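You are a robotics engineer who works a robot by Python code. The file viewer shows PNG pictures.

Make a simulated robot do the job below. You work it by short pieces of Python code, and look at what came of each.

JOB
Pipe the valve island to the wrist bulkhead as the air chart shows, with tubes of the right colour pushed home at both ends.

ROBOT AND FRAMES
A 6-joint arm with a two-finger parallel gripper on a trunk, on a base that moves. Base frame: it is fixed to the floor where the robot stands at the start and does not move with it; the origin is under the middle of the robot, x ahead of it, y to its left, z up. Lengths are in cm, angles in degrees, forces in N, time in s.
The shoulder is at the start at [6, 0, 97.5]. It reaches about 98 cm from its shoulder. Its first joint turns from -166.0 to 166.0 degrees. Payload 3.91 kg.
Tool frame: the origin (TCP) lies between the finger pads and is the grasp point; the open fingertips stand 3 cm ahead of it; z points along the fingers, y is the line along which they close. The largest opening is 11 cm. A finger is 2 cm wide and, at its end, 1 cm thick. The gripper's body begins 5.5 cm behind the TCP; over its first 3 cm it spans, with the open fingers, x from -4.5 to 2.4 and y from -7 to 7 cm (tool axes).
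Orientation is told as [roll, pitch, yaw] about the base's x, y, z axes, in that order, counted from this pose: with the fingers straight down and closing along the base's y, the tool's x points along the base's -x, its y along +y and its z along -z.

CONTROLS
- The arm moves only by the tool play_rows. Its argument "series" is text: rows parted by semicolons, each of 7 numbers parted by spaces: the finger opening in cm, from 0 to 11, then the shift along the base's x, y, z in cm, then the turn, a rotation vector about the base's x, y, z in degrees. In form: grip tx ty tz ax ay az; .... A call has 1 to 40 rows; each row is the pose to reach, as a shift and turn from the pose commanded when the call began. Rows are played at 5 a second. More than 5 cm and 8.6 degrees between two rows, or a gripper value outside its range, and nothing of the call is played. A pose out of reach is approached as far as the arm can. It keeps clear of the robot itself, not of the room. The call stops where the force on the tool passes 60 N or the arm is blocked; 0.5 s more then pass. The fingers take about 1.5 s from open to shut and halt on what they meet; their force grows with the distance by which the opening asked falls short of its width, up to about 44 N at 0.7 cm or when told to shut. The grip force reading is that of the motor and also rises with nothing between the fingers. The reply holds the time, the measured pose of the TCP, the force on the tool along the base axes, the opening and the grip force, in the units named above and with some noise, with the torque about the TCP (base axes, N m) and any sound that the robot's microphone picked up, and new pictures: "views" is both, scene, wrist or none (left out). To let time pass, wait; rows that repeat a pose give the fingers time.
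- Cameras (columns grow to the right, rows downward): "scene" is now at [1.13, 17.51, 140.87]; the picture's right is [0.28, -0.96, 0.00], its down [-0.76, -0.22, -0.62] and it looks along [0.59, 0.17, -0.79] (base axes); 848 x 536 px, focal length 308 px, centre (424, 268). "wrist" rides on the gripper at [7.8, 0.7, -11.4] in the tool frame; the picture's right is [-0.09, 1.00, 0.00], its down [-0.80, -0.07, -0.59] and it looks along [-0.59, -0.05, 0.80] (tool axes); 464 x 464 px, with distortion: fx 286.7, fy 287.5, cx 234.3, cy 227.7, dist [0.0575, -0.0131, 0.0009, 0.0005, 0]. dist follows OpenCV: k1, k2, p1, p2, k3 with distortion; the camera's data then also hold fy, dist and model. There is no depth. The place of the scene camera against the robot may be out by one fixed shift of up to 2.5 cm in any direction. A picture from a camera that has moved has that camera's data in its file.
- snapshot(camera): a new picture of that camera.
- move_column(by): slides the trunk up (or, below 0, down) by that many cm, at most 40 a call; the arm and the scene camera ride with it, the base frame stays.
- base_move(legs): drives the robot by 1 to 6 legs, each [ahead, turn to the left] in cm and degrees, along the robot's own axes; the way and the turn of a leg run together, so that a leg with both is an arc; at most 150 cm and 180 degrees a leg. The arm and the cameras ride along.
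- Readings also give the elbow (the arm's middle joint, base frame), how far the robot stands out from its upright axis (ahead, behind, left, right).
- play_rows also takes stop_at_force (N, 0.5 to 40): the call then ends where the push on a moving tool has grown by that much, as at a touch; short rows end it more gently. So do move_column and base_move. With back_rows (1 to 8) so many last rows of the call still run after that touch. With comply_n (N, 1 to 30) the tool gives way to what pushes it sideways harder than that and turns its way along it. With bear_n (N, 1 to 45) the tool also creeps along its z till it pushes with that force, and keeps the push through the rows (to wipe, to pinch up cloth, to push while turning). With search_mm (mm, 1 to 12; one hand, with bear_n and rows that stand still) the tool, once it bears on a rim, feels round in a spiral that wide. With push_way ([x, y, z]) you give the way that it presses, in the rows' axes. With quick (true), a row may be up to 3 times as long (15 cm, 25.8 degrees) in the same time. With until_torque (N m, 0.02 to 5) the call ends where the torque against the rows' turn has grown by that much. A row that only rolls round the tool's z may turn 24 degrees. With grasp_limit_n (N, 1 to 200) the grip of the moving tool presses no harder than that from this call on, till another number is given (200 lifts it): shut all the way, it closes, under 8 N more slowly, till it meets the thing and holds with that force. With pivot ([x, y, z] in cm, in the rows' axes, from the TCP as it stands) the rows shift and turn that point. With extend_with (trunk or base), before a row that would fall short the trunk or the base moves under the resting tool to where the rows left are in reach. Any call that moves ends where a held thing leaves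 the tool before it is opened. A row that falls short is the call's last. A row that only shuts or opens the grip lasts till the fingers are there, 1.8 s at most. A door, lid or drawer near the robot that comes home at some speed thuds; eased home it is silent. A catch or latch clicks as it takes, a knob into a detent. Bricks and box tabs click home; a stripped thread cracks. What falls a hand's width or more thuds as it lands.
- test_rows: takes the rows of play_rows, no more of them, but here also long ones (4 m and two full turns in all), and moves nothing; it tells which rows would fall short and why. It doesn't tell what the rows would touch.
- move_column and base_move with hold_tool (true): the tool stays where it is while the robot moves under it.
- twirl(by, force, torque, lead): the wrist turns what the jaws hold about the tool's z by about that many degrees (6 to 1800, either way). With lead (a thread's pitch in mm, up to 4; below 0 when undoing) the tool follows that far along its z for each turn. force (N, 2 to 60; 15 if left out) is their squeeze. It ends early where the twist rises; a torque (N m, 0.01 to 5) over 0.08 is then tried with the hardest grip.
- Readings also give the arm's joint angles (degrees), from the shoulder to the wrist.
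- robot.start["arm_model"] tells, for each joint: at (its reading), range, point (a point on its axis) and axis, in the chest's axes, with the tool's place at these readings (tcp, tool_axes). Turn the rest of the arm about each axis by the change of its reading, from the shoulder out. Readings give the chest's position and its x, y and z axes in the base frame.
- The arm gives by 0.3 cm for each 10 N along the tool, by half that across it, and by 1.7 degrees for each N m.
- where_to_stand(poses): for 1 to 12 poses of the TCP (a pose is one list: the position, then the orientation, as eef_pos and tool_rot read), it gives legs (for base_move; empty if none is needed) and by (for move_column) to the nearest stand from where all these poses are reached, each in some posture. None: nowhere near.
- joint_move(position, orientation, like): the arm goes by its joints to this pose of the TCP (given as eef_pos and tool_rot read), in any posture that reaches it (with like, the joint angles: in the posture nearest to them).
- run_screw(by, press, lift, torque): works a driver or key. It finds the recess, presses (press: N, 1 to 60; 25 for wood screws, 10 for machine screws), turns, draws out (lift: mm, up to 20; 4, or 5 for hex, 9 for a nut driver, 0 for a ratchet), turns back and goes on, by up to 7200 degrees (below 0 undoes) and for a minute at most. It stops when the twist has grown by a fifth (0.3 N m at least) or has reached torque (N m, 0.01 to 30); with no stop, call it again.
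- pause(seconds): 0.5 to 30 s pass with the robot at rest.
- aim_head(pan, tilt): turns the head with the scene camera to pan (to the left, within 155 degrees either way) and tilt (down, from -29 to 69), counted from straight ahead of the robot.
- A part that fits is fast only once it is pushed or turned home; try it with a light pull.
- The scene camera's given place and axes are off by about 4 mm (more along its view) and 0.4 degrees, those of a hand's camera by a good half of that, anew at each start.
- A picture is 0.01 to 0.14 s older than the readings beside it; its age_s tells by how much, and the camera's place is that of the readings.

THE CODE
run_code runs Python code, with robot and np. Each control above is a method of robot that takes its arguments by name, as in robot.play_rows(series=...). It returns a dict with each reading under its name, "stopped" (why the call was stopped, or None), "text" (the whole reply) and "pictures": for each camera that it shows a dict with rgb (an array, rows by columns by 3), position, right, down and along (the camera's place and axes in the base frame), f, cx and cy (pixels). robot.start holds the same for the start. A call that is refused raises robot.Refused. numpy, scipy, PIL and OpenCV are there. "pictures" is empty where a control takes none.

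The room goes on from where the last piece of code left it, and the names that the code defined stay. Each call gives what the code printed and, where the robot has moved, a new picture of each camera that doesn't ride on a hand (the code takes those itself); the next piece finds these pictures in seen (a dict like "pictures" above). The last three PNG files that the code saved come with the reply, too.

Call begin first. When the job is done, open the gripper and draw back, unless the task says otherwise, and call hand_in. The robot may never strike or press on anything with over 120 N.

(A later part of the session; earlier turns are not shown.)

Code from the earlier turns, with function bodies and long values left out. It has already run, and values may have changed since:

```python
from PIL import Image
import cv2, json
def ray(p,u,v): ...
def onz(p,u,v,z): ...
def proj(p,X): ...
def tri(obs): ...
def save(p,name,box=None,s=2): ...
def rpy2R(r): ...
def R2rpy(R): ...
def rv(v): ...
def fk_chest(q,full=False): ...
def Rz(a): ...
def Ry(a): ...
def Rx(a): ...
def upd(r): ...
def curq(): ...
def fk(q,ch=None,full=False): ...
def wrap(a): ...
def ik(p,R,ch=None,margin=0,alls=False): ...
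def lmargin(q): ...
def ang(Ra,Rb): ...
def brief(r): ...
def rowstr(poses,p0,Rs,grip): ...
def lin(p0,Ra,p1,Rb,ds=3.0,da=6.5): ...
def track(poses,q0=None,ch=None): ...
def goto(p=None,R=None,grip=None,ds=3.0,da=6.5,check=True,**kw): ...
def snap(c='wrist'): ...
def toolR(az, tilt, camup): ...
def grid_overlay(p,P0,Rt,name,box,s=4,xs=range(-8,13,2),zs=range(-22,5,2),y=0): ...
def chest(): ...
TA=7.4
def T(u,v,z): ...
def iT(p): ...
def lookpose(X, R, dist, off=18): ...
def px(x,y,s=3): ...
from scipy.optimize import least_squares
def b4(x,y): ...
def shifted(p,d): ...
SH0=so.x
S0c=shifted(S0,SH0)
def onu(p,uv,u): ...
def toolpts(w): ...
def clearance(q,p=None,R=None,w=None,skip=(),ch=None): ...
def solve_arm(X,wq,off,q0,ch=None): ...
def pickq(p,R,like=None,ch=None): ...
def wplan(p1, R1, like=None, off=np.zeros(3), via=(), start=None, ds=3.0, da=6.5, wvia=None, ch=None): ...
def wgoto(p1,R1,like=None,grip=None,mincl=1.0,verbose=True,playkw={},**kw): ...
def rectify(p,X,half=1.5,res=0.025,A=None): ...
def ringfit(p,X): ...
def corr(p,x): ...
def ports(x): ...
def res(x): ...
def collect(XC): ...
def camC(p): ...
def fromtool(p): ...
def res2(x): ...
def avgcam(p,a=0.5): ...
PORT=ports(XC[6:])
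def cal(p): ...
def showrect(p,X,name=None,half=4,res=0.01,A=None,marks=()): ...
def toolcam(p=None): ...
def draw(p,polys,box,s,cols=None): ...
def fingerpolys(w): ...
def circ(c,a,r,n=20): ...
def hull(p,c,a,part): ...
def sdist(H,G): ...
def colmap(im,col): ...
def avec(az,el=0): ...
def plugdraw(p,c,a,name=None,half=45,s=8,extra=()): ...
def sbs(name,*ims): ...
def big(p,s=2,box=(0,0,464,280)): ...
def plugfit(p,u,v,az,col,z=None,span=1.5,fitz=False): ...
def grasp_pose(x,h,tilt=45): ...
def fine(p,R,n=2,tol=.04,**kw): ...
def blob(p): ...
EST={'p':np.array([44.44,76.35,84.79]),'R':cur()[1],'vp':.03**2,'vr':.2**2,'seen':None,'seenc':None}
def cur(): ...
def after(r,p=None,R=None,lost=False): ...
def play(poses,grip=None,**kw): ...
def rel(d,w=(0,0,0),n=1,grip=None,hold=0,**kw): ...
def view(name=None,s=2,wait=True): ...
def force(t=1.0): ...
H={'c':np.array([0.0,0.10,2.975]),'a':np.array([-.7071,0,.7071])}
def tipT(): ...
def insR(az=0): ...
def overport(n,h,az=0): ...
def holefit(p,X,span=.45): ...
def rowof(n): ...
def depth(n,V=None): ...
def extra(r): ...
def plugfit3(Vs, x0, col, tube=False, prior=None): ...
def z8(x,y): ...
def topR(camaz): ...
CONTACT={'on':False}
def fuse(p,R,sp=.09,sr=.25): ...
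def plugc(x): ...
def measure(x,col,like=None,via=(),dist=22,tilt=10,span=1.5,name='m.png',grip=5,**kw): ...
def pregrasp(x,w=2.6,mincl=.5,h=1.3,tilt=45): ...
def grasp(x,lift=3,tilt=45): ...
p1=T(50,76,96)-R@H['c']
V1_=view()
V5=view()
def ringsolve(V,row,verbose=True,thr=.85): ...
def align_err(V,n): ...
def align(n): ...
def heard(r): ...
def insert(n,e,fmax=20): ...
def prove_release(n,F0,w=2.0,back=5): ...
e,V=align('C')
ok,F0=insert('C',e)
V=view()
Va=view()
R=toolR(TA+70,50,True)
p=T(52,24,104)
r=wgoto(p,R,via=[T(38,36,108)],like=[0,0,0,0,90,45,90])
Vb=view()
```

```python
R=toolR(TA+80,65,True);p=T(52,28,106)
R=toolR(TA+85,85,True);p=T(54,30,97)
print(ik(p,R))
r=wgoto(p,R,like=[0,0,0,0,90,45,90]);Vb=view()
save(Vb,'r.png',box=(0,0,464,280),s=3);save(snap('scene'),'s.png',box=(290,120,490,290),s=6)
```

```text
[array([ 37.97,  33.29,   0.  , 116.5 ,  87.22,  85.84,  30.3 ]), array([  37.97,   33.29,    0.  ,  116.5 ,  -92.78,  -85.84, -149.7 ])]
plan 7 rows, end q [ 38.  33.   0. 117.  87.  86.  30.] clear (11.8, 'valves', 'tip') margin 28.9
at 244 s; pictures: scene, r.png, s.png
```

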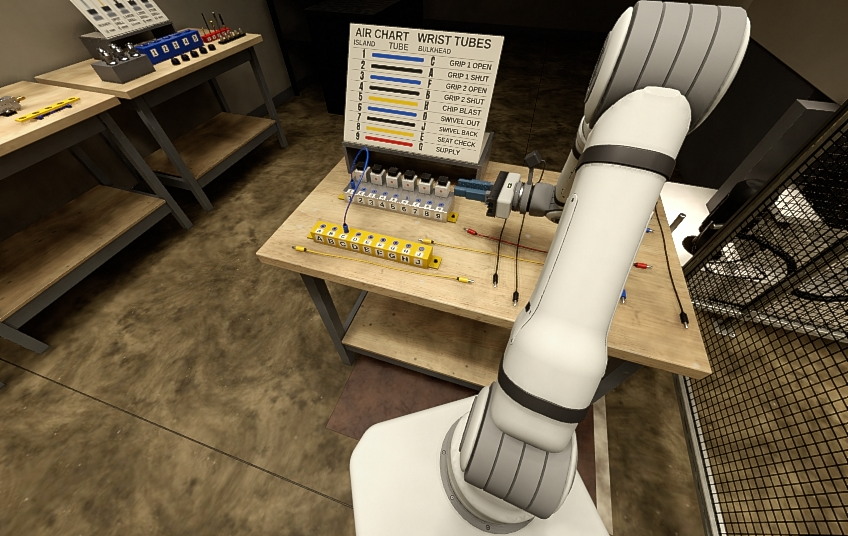

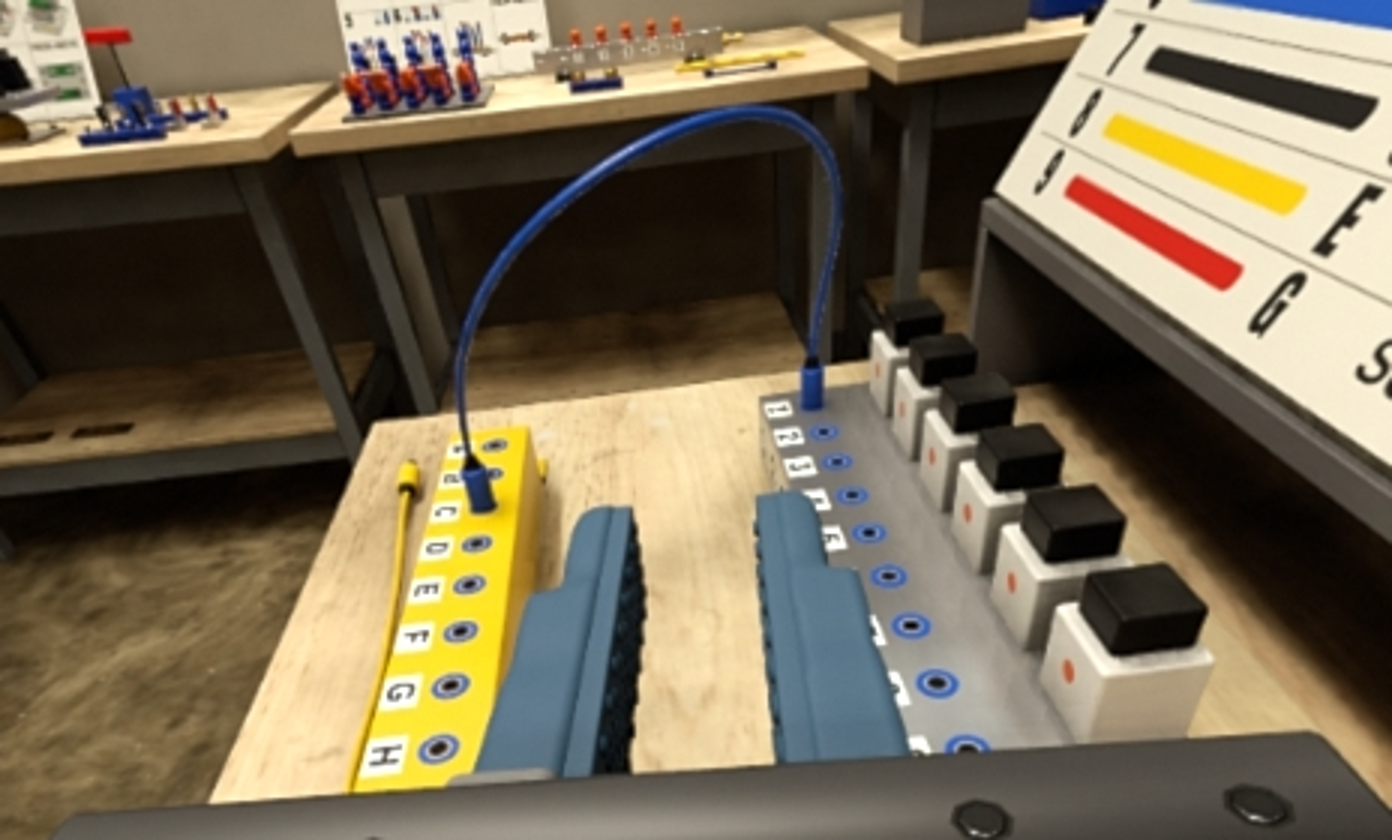

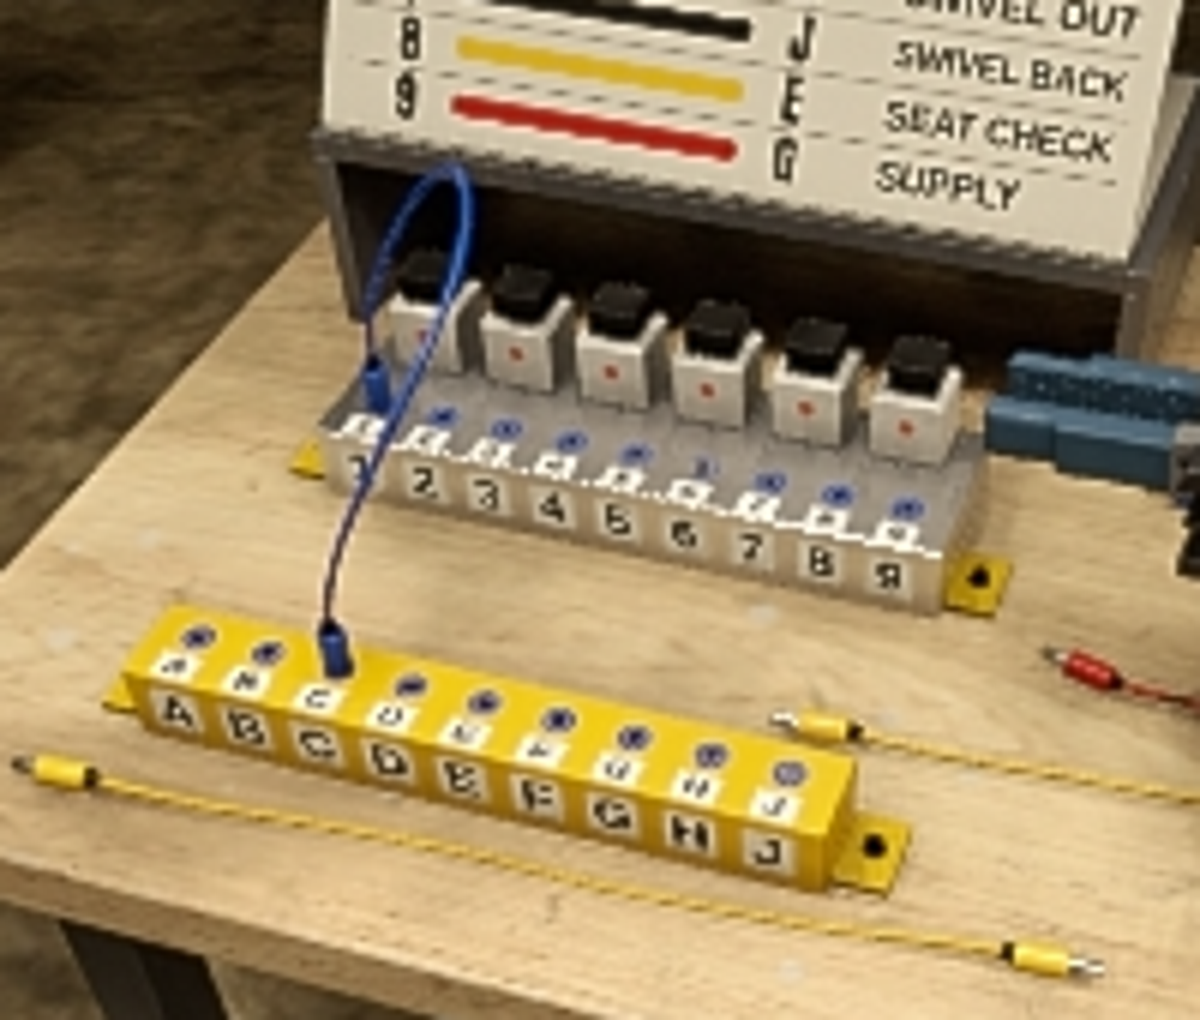

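```python
ENDS={'k1n':(b4(1127,545),b4(1127,580)),'k1f':(b4(1164,100),b4(1166,82)),'k2n':(b4(1204,612),b4(1202,655)),'k2f':(b4(1241,136),b4(1245,118)),
'bvn':(b4(1625,547),b4(1633,582)),'bvf':(b4(1553,100),b4(1551,82)),'k3n':(b4(1860,612),b4(1875,657)),'k3f':(b4(1725,137),b4(1720,117)),
'bhl':(b4(1076,212),b4(1043,210)),'bhr':(b4(1696,262),b4(1730,265)),'rl':(b4(1013,338),b4(982,328)),'rr':(b4(1686,407),b4(1724,410)),
'yml':(b4(822,411),b4(787,408)),'ymr':(b4(1530,466),b4(1570,468)),'yfl':(b4(247,516),b4(210,513)),'yfr':(b4(984,569),b4(1027,571))}
E={}
for k,(a,b) in ENDS.items():
    c=iT(onz(S0c,*a,80.6));t=iT(onz(S0c,*b,80.6));E[k]=np.array([c[0]+.3,c[1],np.degrees(np.arctan2(t[1]-c[1],t[0]-c[0]))])
    p,R=grasp_pose(E[k],0);so=ik(p,R,alls=True)
    print(k,E[k],[(q.round(0)[[0,1,3,4,5,6]].tolist(),round(lmargin(q))) for q in so],clearance(so[0],w=2.6,skip=('tip','fing','cam')) if so else None)
for n in '23456789':
    out=[]
    for az in(20,30,40,50,60):
        p,R=overport(n,-1.5,az);so=ik(p,R,alls=True);q=max(so,key=lmargin);out.append((az,q.round(0)[4:].tolist(),clearance(q,w=2,skip=('tip','fing'))[0]))
    print(n,out)
```

```text
k1n [  43.69   18.86 -173.37] [([25.0, 42.0, 101.0, 0.0, 82.0, -180.0], -8), ([25.0, 42.0, 101.0, -180.0, -82.0, 0.0], -16)] (4.88, 'table', 'body')
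k1f [86.16 20.88  1.77] [([27.0, 53.0, 78.0, -33.0, 5.0, 36.0], 65), ([27.0, 53.0, 78.0, 147.0, -5.0, -144.0], 17)] (1.48, 'chart1', 'body')
k2n [  39.89   14.16 -177.83] [([32.0, 38.0, 109.0, -1.0, 78.0, 179.0], -7), ([32.0, 38.0, 109.0, 179.0, -78.0, -1.0], -15)] (4.88, 'table', 'body')
k2f [82.5  14.65 -4.3 ] [([31.0, 48.0, 88.0, -104.0, 4.0, 108.0], 59), ([31.0, 48.0, 88.0, 76.0, -4.0, -72.0], 59)] (4.88, 'table', 'body')
bvn [  47.81   -9.27 -176.8 ] [([53.0, 51.0, 82.0, -17.0, 89.0, 163.0], 9), ([53.0, 51.0, 82.0, 163.0, -89.0, -17.0], 1)] (4.88, 'table', 'body')
bvf [90.72 -9.22 -1.62] [([51.0, 65.0, 52.0, 33.0, 22.0, -43.0], 50), ([51.0, 65.0, 52.0, -147.0, -22.0, 137.0], 17)] (4.88, 'table', 'body')
k3n [  45.28  -21.46 -177.94] [([64.0, 55.0, 74.0, -23.0, 91.0, 154.0], 18), ([64.0, 55.0, 74.0, 157.0, -91.0, -26.0], 7)] (4.88, 'table', 'body')
k3f [ 87.88 -21.69  -1.49] [([61.0, 71.0, 41.0, 37.0, 32.0, -52.0], 39), ([61.0, 71.0, 41.0, -143.0, -32.0, 128.0], 21)] (4.88, 'table', 'body')
bhl [71.92 25.81 93.34] [([37.0, 57.0, 69.0, 48.0, 70.0, -121.0], 45), ([37.0, 57.0, 69.0, -132.0, -70.0, 59.0], 32)] (4.88, 'table', 'body')
bhr [ 73.13 -17.22 -89.07] [([45.0, 59.0, 65.0, -54.0, 58.0, 108.0], 57), ([45.0, 59.0, 65.0, 126.0, -58.0, -72.0], 38)] (4.88, 'table', 'body')
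rl [58.9  28.12 74.7 ] [([35.0, 37.0, 112.0, 72.0, 46.0, -137.0], 35), ([35.0, 37.0, 112.0, -108.0, -46.0, 43.0], 35)] (4.88, 'table', 'body')
rr [ 59.3  -14.41 -87.56] [([45.0, 42.0, 102.0, -68.0, 47.0, 129.0], 43), ([45.0, 42.0, 102.0, 112.0, -47.0, -51.0], 45)] (4.88, 'table', 'body')
yml [50.91 38.78 92.24] [([22.0, 35.0, 117.0, 70.0, 48.0, -141.0], 30), ([22.0, 35.0, 117.0, -110.0, -48.0, 39.0], 30)] (4.61, 'isl', 'body')
ymr [ 53.04  -4.4  -85.09] [([35.0, 34.0, 118.0, -71.0, 48.0, 142.0], 29), ([35.0, 34.0, 118.0, 109.0, -48.0, -38.0], 29)] (4.88, 'table', 'body')
yfl [38.06 69.71 93.11] [([-17.0, 39.0, 107.0, 94.0, 29.0, -129.0], 40), ([-17.0, 39.0, 107.0, -86.0, -29.0, 51.0], 40)] (0.88, 'bulk', 'body')
yfr [ 40.86  26.63 -84.56] [([-8.0, 33.0, 121.0, -40.0, 63.0, 156.0], 16), ([-8.0, 33.0, 121.0, 140.0, -63.0, -24.0], 24)] (1.26, 'bulk', 'body')
2 [(20, [-76.0, 19.0, -86.0], 5.31), (30, [-82.0, 9.0, -89.0], 4.73), (40, [-55.0, 0.0, -125.0], 3.97), (50, [82.0, 9.0, 89.0], 2.69), (60, [76.0, 18.0, 86.0], 0.88)]
3 [(20, [-85.0, 16.0, -78.0], 5.31), (30, [-101.0, 8.0, -71.0], 4.73), (40, [-37.0, -3.0, -145.0], 3.97), (50, [94.0, 11.0, 75.0], 2.69), (60, [82.0, 20.0, 78.0], 0.88)]
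4 [(20, [-96.0, 15.0, -69.0], 5.31), (30, [55.0, -7.0, 131.0], 4.73), (40, [-41.0, -6.0, -143.0], 3.97), (50, [100.0, 13.0, 67.0], 2.69), (60, [85.0, 21.0, 72.0], 0.88)]
5 [(20, [-108.0, 13.0, -58.0], 5.31), (30, [29.0, -7.0, 154.0], 4.73), (40, [-44.0, -8.0, -142.0], 3.97), (50, [103.0, 15.0, 61.0], 2.69), (60, [87.0, 23.0, 68.0], 0.88)]
6 [(20, [-122.0, 12.0, -46.0], 5.31), (30, [9.0, -8.0, 173.0], 4.73), (40, [132.0, 11.0, 39.0], 3.97), (50, [104.0, 18.0, 58.0], 2.69), (60, [88.0, 25.0, 64.0], 0.88)]
7 [(20, [-137.0, 12.0, -34.0], 5.31), (30, [-7.0, -10.0, -174.0], 4.73), (40, [128.0, 13.0, 40.0], 3.97), (50, [103.0, 20.0, 55.0], 2.94), (60, [88.0, 28.0, 61.0], 1.32)]
8 [(20, [28.0, -12.0, 158.0], 5.75), (30, [-19.0, -12.0, -165.0], 5.22), (40, [124.0, 16.0, 41.0], 4.49), (50, [102.0, 22.0, 53.0], 4.01), (60, [87.0, 30.0, 59.0], 3.78)]
9 [(20, [14.0, -13.0, 169.0], 6.39), (30, [-29.0, -14.0, -159.0], 6.19), (40, [120.0, 18.0, 42.0], 6.03), (50, [100.0, 25.0, 52.0], 5.52), (60, [86.0, 32.0, 57.0], 5.03)]
at 244 s; pictures: none, as the robot has not moved
```

```python
R=toolR(TA,10,False);r=wgoto(T(62,12,108),R,like=[0,0,0,0,0,70,0],grip=5,via=[T(55,22,106)])
def column(by):
    r=robot.move_column(by=by);p,R=cur();upd(r);EST['p']=np.array(r['eef_pos'],float);EST['vp']=.09**2;EST['vr']+=.05**2;print(brief(r),r['trunk travel left (down, up)'])
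column(-8)
x,sc=measure(E['k2f'],'black',like=[0,0,0,0,0,50,0],via=[T(76,14,97)])
```

```text
plan 22 rows, end q [35. 19.  0. 87.  0. 65. -2.] clear (12.38, 'valves', 'tip') margin 30.1
t=250.0 p=[59.89, 19.76, 100.03] rot=[-0.2, -9.9, 7.4] F=[0.2, -0.2, 0.1] mF=None T=[-0.03, 0.0, 0.0] w=5.03 gf=0.1 q=[34.9, 18.7, 0.0, 86.4, 0.3, 64.9, -2.3] stop=None [-32.0, 29.0]
plan 8 rows, end q [32. 55.  0. 40. -1. 75.  5.] clear (6.61, 'table', 'tip') margin 37.6
fit [82.51 14.93 -5.28] 0.98
at 253 s; pictures: scene, m.png
```

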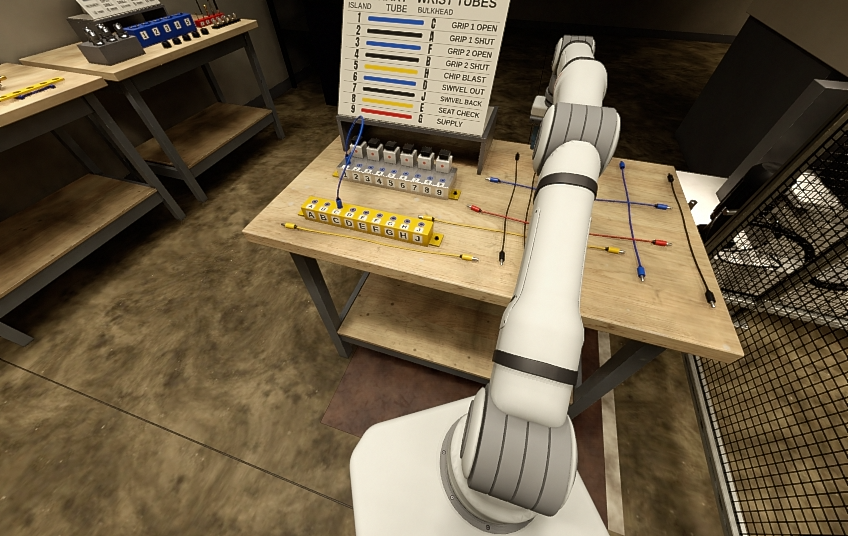

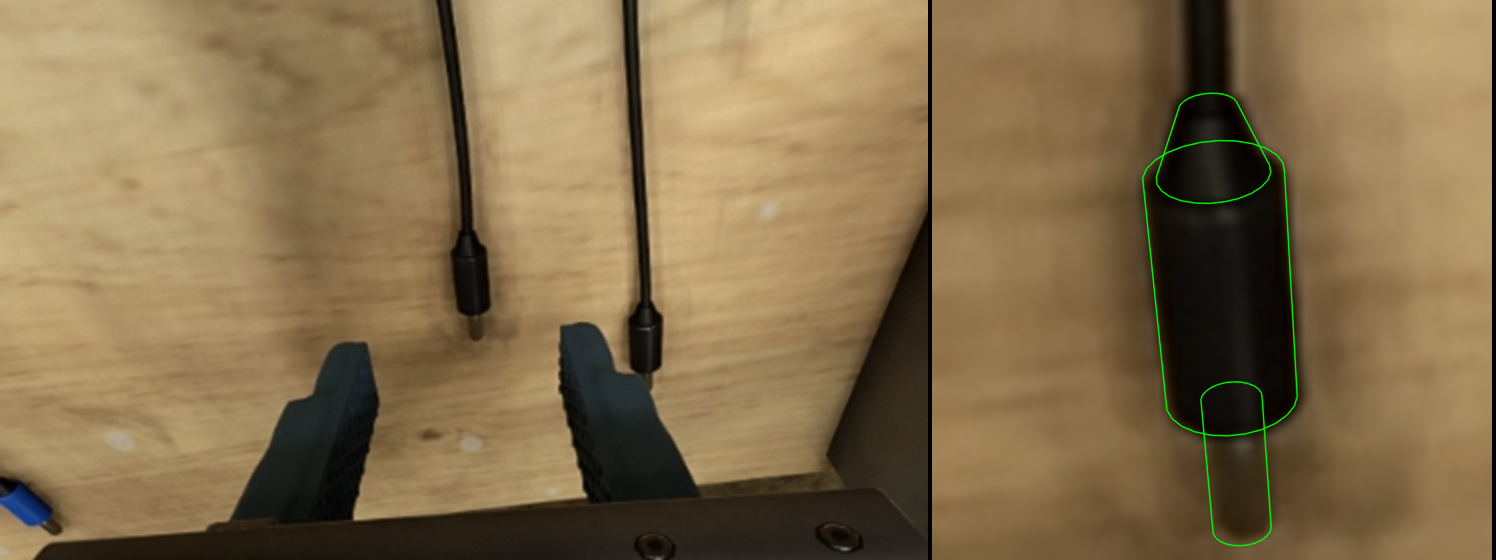

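```python
Vp=pregrasp(x)
Vo,Vg=grasp(x)
def inhand(name,*Vs): sbs(name,*[plugdraw(toolcam(v),H['c'],H['a'],half=30) for v in Vs])
sbs('p.png',big(Vp),big(Vg));inhand('r.png',Vo,Vg)
```

```text
plan 8 rows, end q [ 31.  40.   0.  86. -31.  10.  35.] clear (1.3, 'table', 'tip') margin 45.9
touch at -0.07 F 1.2
width 1.15 gf 44.4 F [0.05, -0.29, 0.8]
in hand [0.03 0.1  2.94] [-0.71  0.    0.71] s 0.65
width 1.15 []
at 263 s; pictures: scene, p.png, r.png
```

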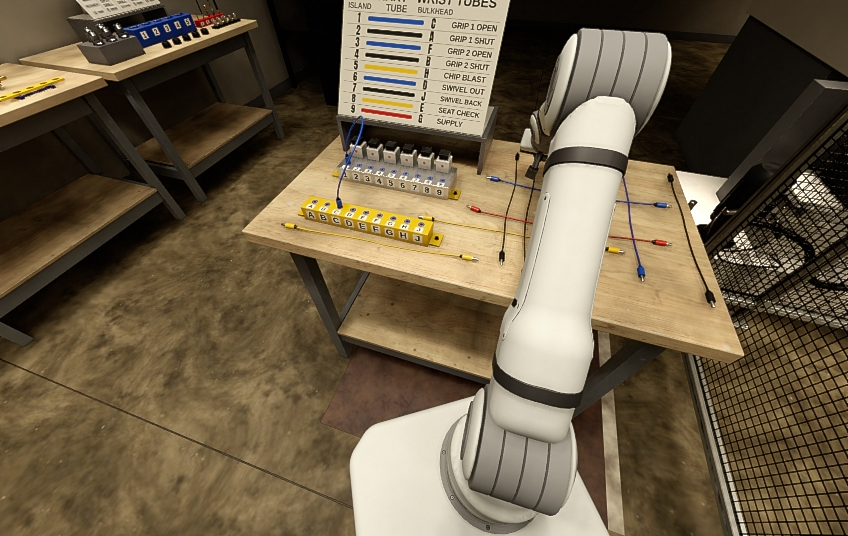

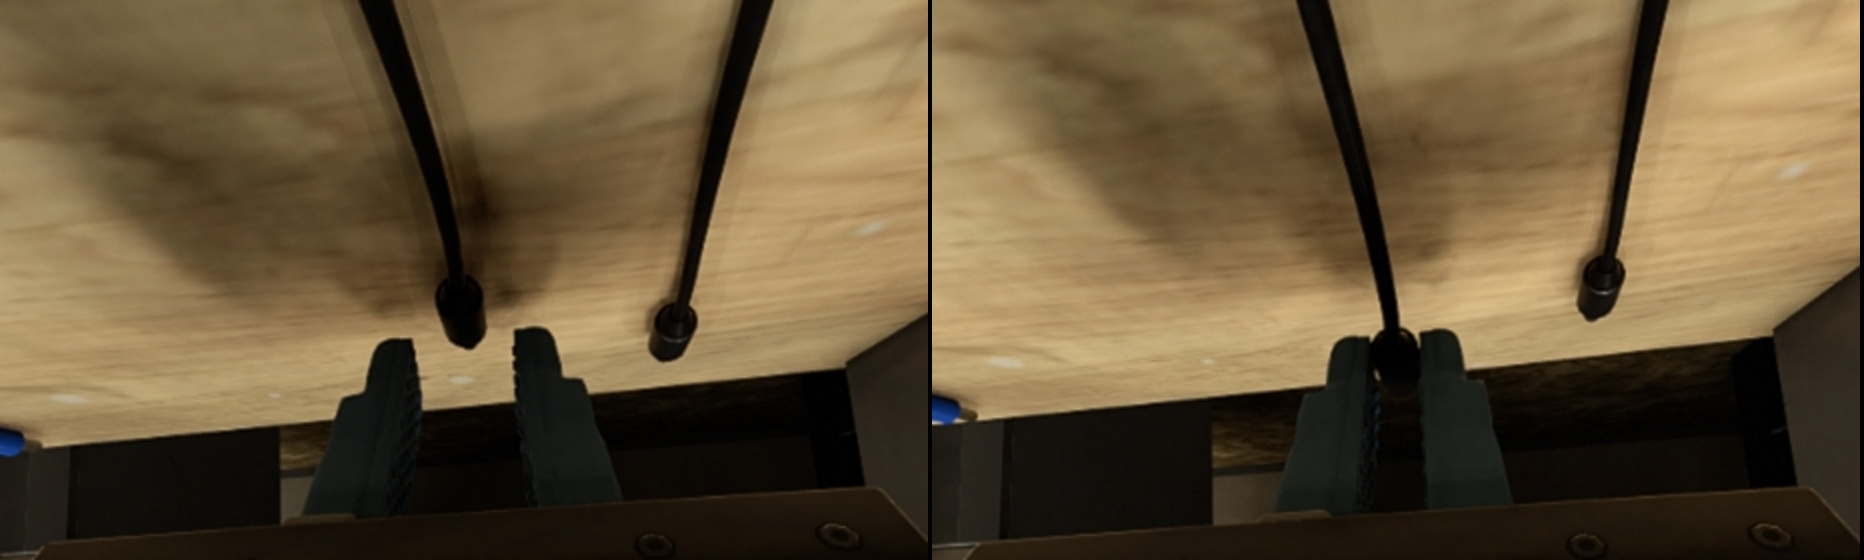

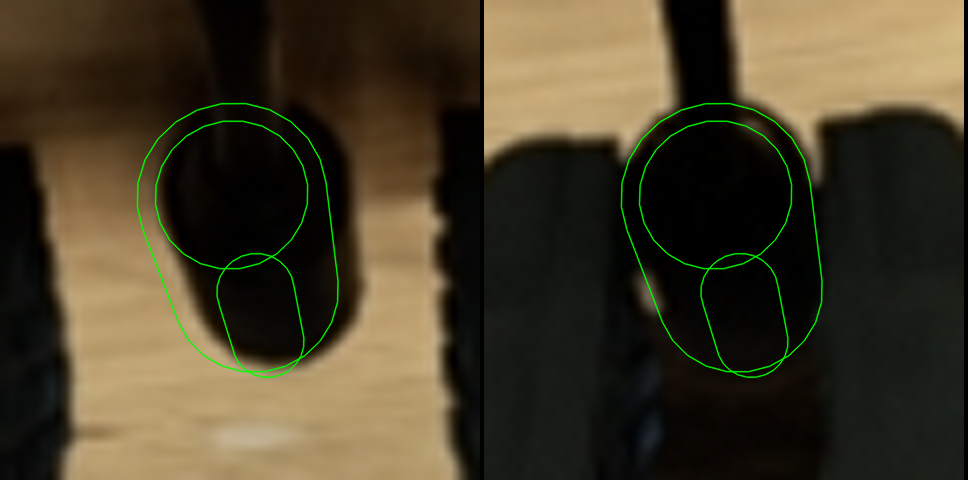

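```python
R=insR(55);p=T(48,18,120)-R@H['c'];print(ik(p,R))
r=wgoto(p,R,like=[0,0,0,0,60,55,110],off=H['c'],via=[T(78,15,94),T(68,16,106),T(56,17,116)],ds=1.8,da=5,mincl=2);print(brief(r))
upd(robot.pause(seconds=2));V=view();S=snap('scene')
sbs('r.png',big(V),big(S,3,(380,40,640,300)))
```

```text
[array([ 48.98,  -8.4 ,   0.  ,  93.41,  42.78,  80.54, 106.92]), array([  48.98,   -8.4 ,    0.  ,   93.41, -137.22,  -80.54,  -73.08])]
plan 32 rows, end q [ 49.  -8.   0.  93.  43.  81. 107.] clear (4.37, 'table', 'tip') margin 34.5
t=269.5 p=[44.21, 22.23, 122.0] rot=[0.1, 45.0, -117.6] F=[-0.2, 0.4, -0.2] mF=None T=[-0.03, 0.01, 0.03] w=1.15 gf=43.6 q=[48.9, -8.7, 0.0, 93.9, 42.8, 80.2, 106.8] stop=None
at 272 s; pictures: scene, r.png
```

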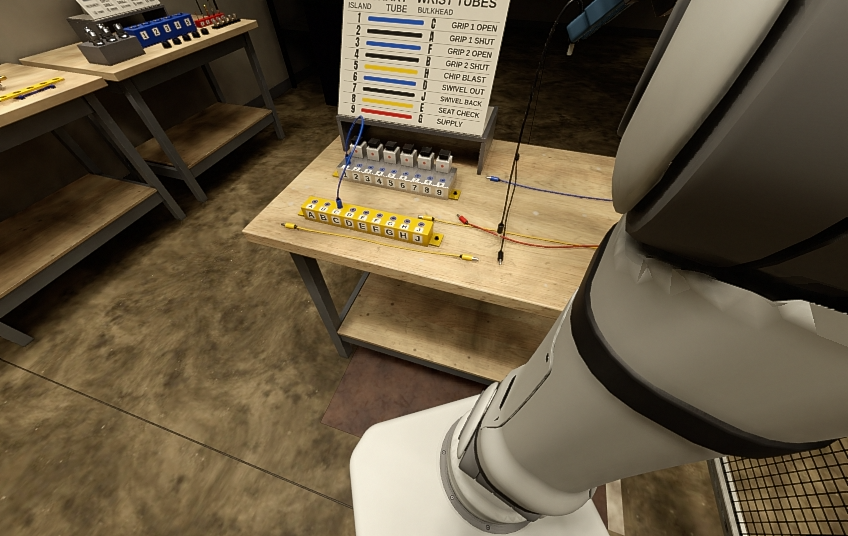

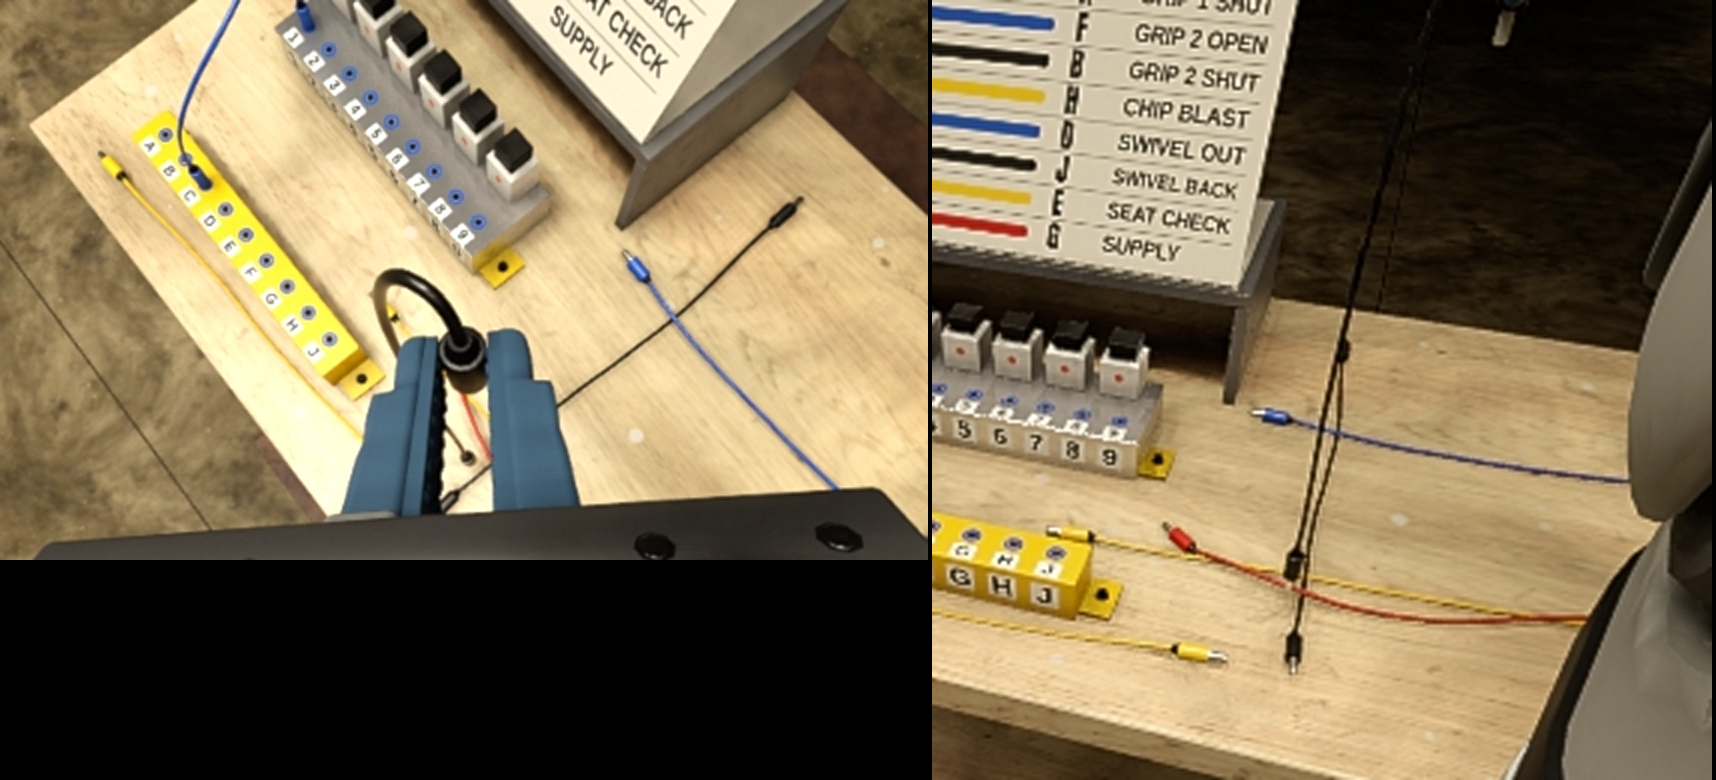

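```python
def s3(x,y,box=(380,40),s=3,x0=932): return (box[0]+(x-x0+.5)/s-.5,box[1]+(y+.5)/s-.5)
obs=[(PORT['9'],s3(1119,421)),(PORT['6'],s3(1010,401)),(PORT['J'],s3(1055,553)),(PORT['G'],s3(972,535))]
so=least_squares(lambda d:np.concatenate([proj(shifted(S,d),X)[0]-uv for X,uv in obs]+[(d-Rz(40)@SH0)*.3]),np.zeros(3));print(so.x,so.fun,Rz(40)@SH0);SH=so.x
def scene(): return shifted(snap('scene'),SH)
Sc=shifted(S,SH)
X,e=tri([(Sc,*s3(1295,562)),(V,467/2,457/2)]);print(iT(X),e)
for n,uv in [('red plug',s3(1181,538)),('red tip',s3(1165,526)),('red',s3(1290,587)),('red',s3(1420,620)),('red',s3(1580,618)),('yel',s3(1250,562)),('k1n',s3(1294,646))]: print(n,iT(onz(Sc,*uv,80.5)))
def topview(p,name=None,u=(33,96),v=(-25,80),z=80.4,res=.06):
    us=np.arange(u[1],u[0],-res);vs=np.arange(v[1],v[0],-res);P=np.stack(np.broadcast_arrays(us[:,None],vs[None,:],z),-1)@Rz(TA).T
    uv=proj(p,P.reshape(-1,3)).reshape(len(us),len(vs),2).astype(np.float32);ok=((P-p['position'])@p['along'])>.3*np.linalg.norm(P-p['position'],axis=2)
    uv[~ok]=-100
    im=cv2.remap(np.ascontiguousarray(p['rgb']),uv[...,0],uv[...,1],cv2.INTER_CUBIC)
    for a in range(int(np.ceil(u[0]/5))*5,int(u[1])+1,5):
        for b in range(int(np.ceil(v[0]/5))*5,int(v[1])+1,5):
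            c=(int((v[1]-b)/res),int((u[1]-a)/res));cv2.drawMarker(im,c,(0,150,0),cv2.MARKER_CROSS,7,1)
            if a%10==0 and b%10==0: cv2.putText(im,f'{a},{b}',(c[0]+3,c[1]-3),0,.4,(0,110,0),1,cv2.LINE_AA)
    if name: Image.fromarray(im).save(name)
    return im
topview(Sc,'t.png');
```

```text
[-0.19 -0.39 -1.89] [-0.01  0.02 -0.17  0.02  0.2  -0.02 -0.06 -0.01 -0.09  0.05  0.09] [ 0.12 -0.54 -2.2 ]
[47.55 21.17 85.32] [array([-0.6, -0.3]), array([0.4, 0.7])]
red plug [53.13 30.37 80.5 ]
red tip [54.21 31.99 80.5 ]
red [50.05 20.89 80.5 ]
red [49.44 10.9  80.5 ]
red [53.34 -0.72 80.5 ]
yel [51.96 24.41 80.5 ]
k1n [43.86 19.65 80.5 ]
at 272 s; pictures: t.png
```

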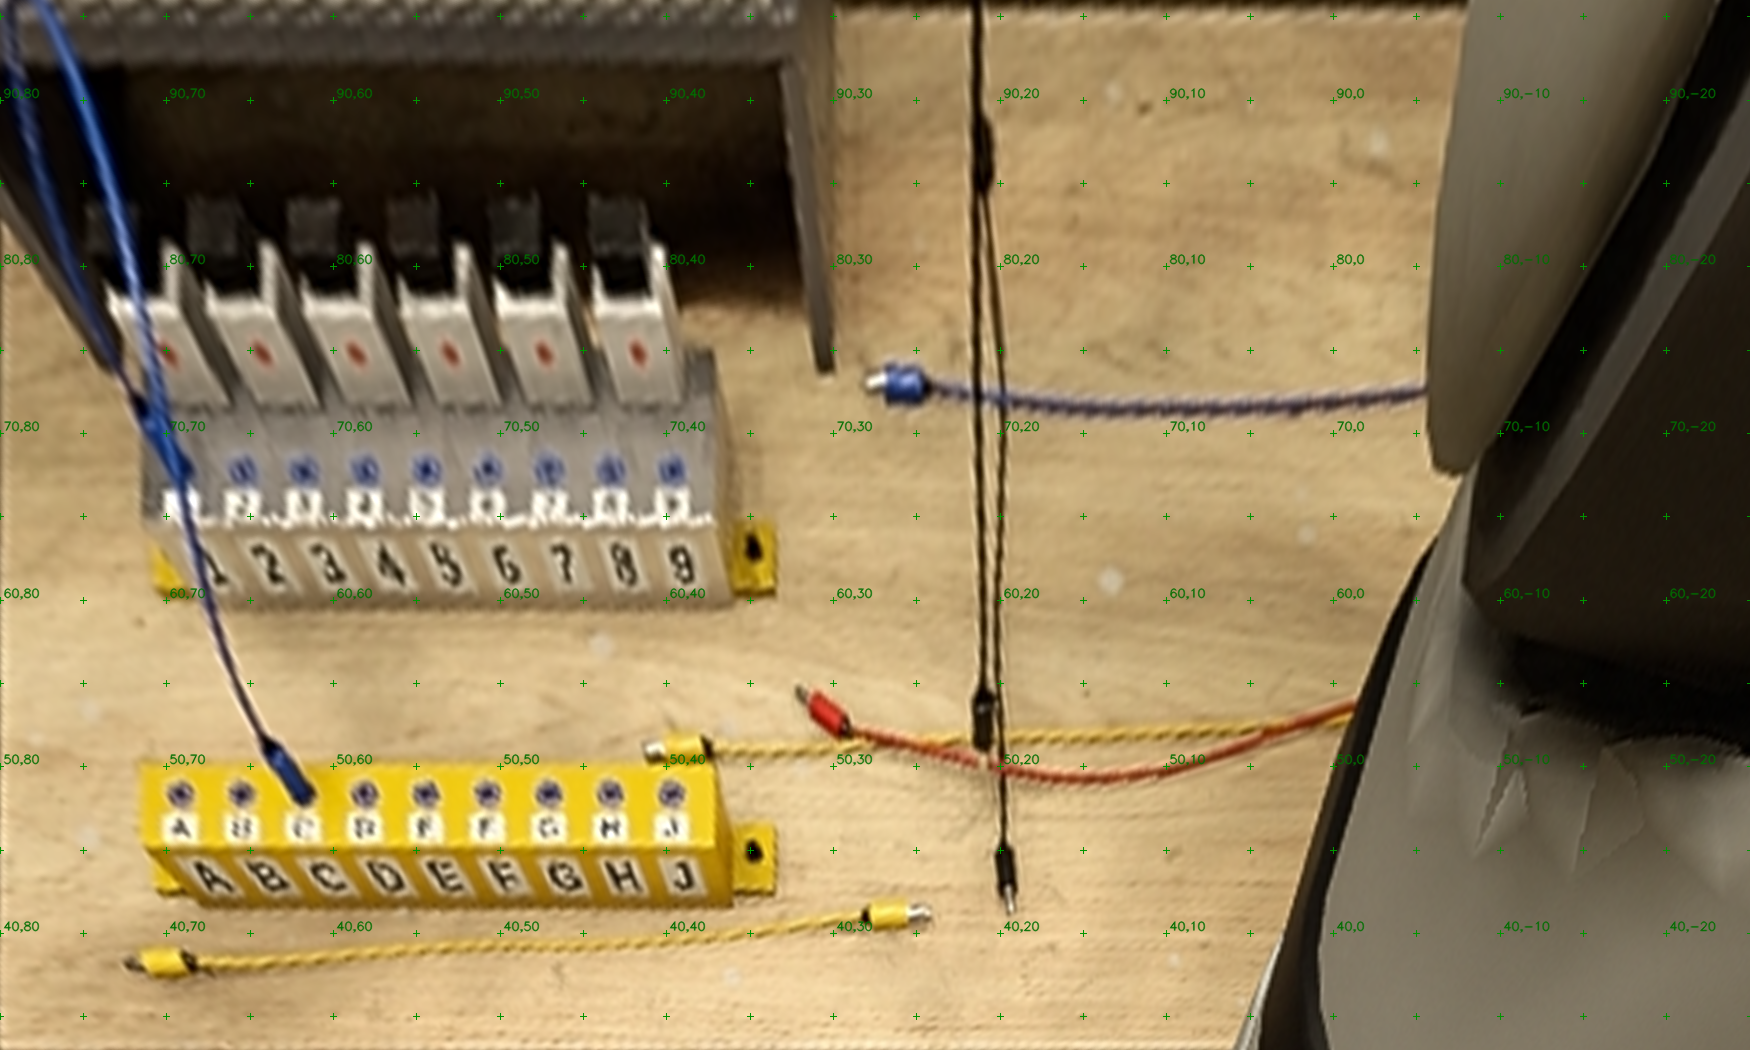

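```python
def cgoto(X,R=None,via=(),like=None,ds=1.6,da=5,mincl=1.0,**kw):
    R=cur()[1] if R is None else R
    return wgoto(T(*X)-R@H['c'],R,like=like,off=H['c'],via=[T(*v) for v in via],ds=ds,da=da,mincl=mincl,**kw)
cgoto((57.7,21,120),ds=1.2);upd(robot.pause(seconds=3));S1=scene()
cgoto((54,33,113),via=[(57.7,21.5,117),(56.5,25,115)],ds=1);S2=scene()
cgoto((53,48,101),via=[(51,42,108)],ds=1.3);S3=scene();V=view()
sbs('r.png',*[big(s_,2.5,(380,60,600,290)) for s_ in(S1,S2,S3)]);sbs('w.png',big(V))
```

```text
plan 9 rows, end q [ 42.   4.   0.  80.  41.  76. 113.] clear (21.23, 'table', 'arm') margin 35.0
plan 16 rows, end q [ 25.  -2.   0.  98.  38.  57. 119.] clear (21.23, 'table', 'arm') margin 40.1
plan 16 rows, end q [  5.   6.   0. 108.  39.  30. 125.] clear (16.42, 'valves', 'tip') margin 39.1
at 287 s; pictures: scene, r.png, w.png
```

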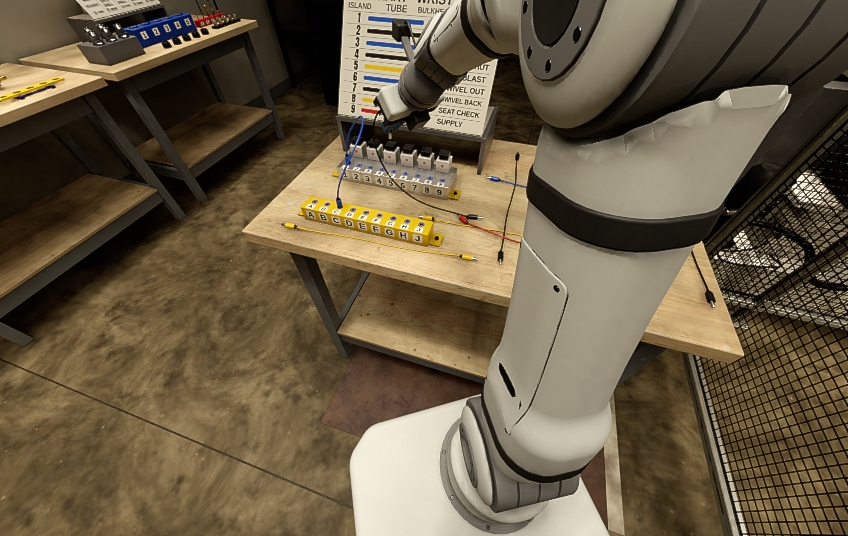

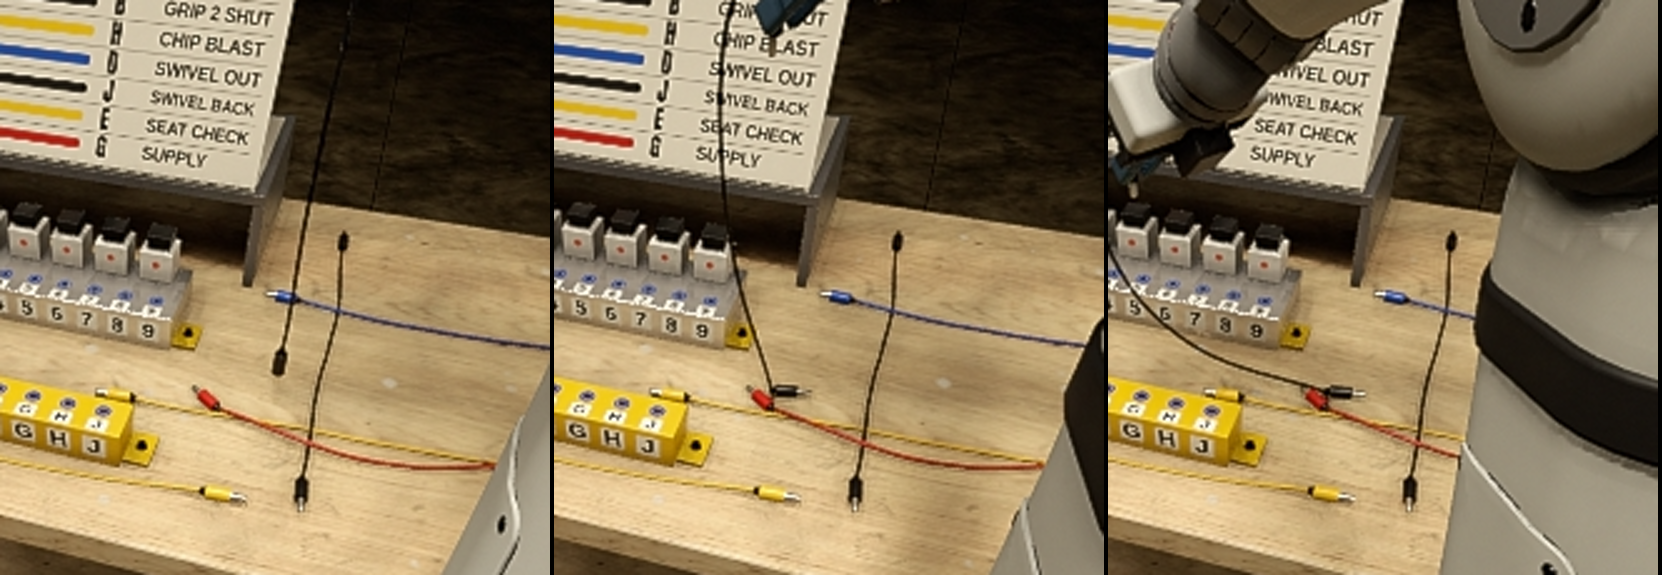

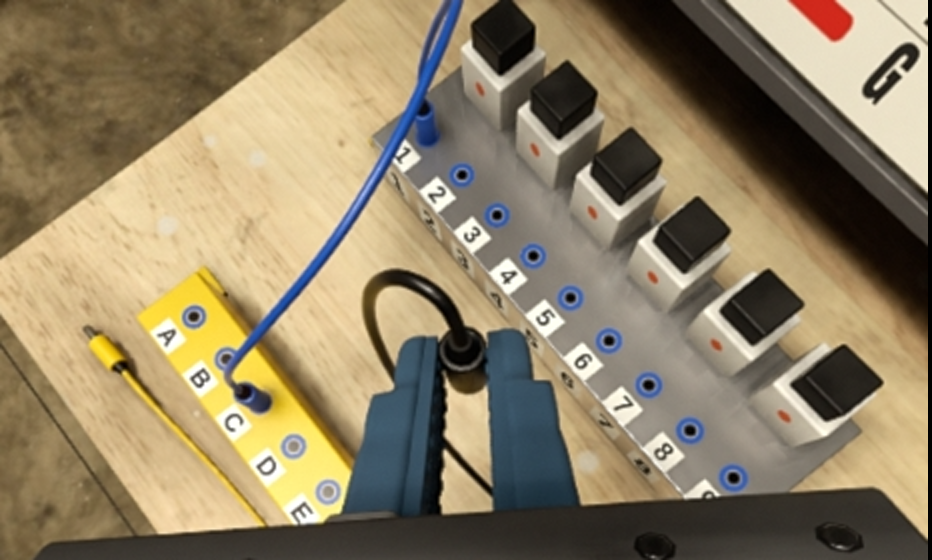

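```python
def toport(n,az,via=(),like=None,h=2.2,**kw):
    p,R=overport(n,h,az);r=wgoto(p,R,like=like,off=H['c'],via=[T(*v) for v in via],ds=kw.pop('ds',1.3),da=5,mincl=kw.pop('mincl',1.0),**kw);print(brief(r))
    e,V=align(n);sbs('r.png',big(V),plugdraw(toolcam(V),H['c'],H['a'],half=35));return e,V
e,V=toport('2',55,via=[(57,52,94),(61.5,57,90)])
```

```text
plan 18 rows, end q [ -3.  33.   0.  87.  41.  21. 128.] clear (1.8, 'valves', 'tip') margin 39.7
t=290.7 p=[53.01, 68.02, 90.75] rot=[-0.1, 45.1, -117.6] F=[-0.2, 0.7, -1.0] mF=None T=[0.01, 0.01, -0.02] w=1.15 gf=44.2 q=[-3.2, 33.3, 0.0, 87.4, 41.3, 20.8, 126.8] stop=None
no rings
by rings [-0.02  0.   -2.18] by hole (array([ 0.02,  0.02, -2.18]), 0.93)
at 291 s; pictures: scene, r.png
```

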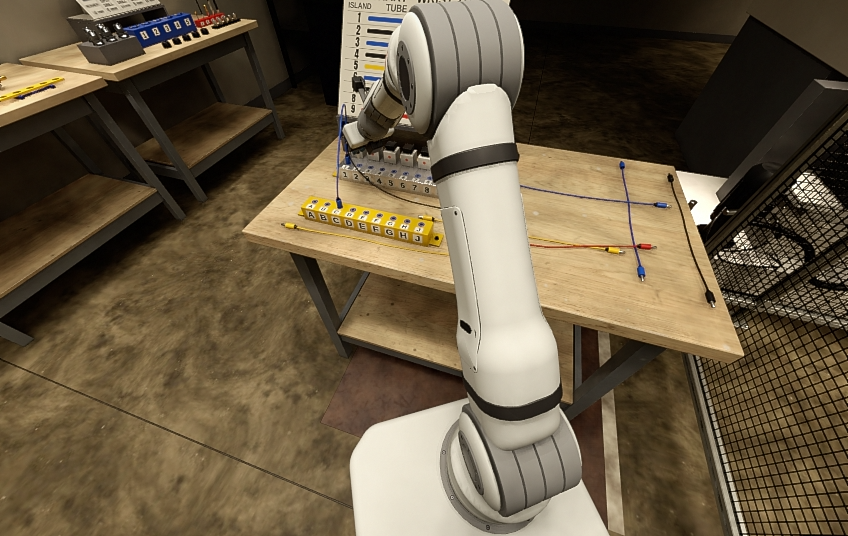

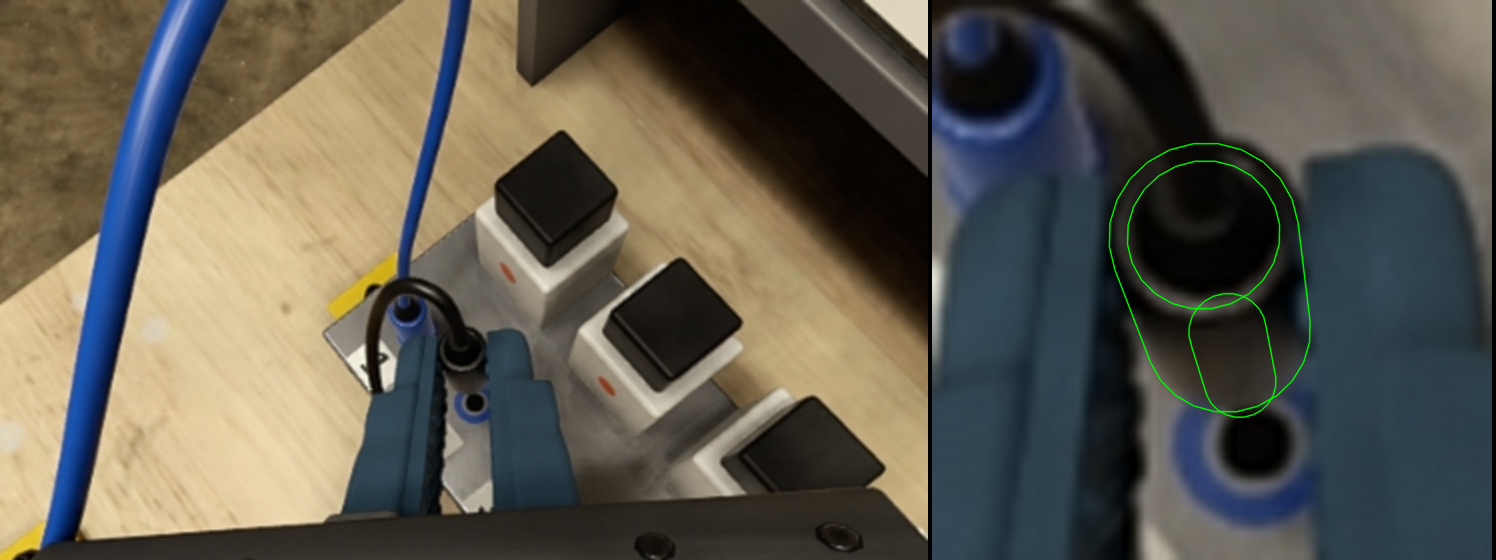

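```python
ok,F0=insert('2',e,fmax=18);print(ok)
if ok: prove_release('2',F0,back=4)
V=view();sbs('r.png',big(V,3))
```

```text
0.10:[0.1, -0.2, 0.8] | -0.05:[-0.1, 0.1, -0.1] | -0.20:[-0.1, -0.2, 0.2] | -0.35:[0.2, -0.9, 0.1] | -0.50:[-0.1, -0.1, 1.6] | -0.65:[-0.5, 0.0, 3.3] | -0.80:[0.2, -1.3, 4.4] | -1.02:[-0.6, -0.1, 3.9] | -1.24:[-0.9, 0.1, 5.6] | -1.46:[-2.8, -1.1, 8.7] | -1.68:[-1.4, 0.3, 11.0] | -1.90:[-0.9, 0.1, 12.9] | -2.12:[-1.0, -1.6, 10.6] heard: snap | -2.34:[1.2, 0.8, 13.7] | -2.56:[0.8, 1.2, 16.7] | -2.78:[-1.4, 0.2, 20.6]
True
pull [-1.   -0.5  -3.86] depth None []
rest [-1.5  -0.78  1.37]
back [-0.2, -0.2, -0.5] None []
at 315 s; pictures: scene, r.png
```

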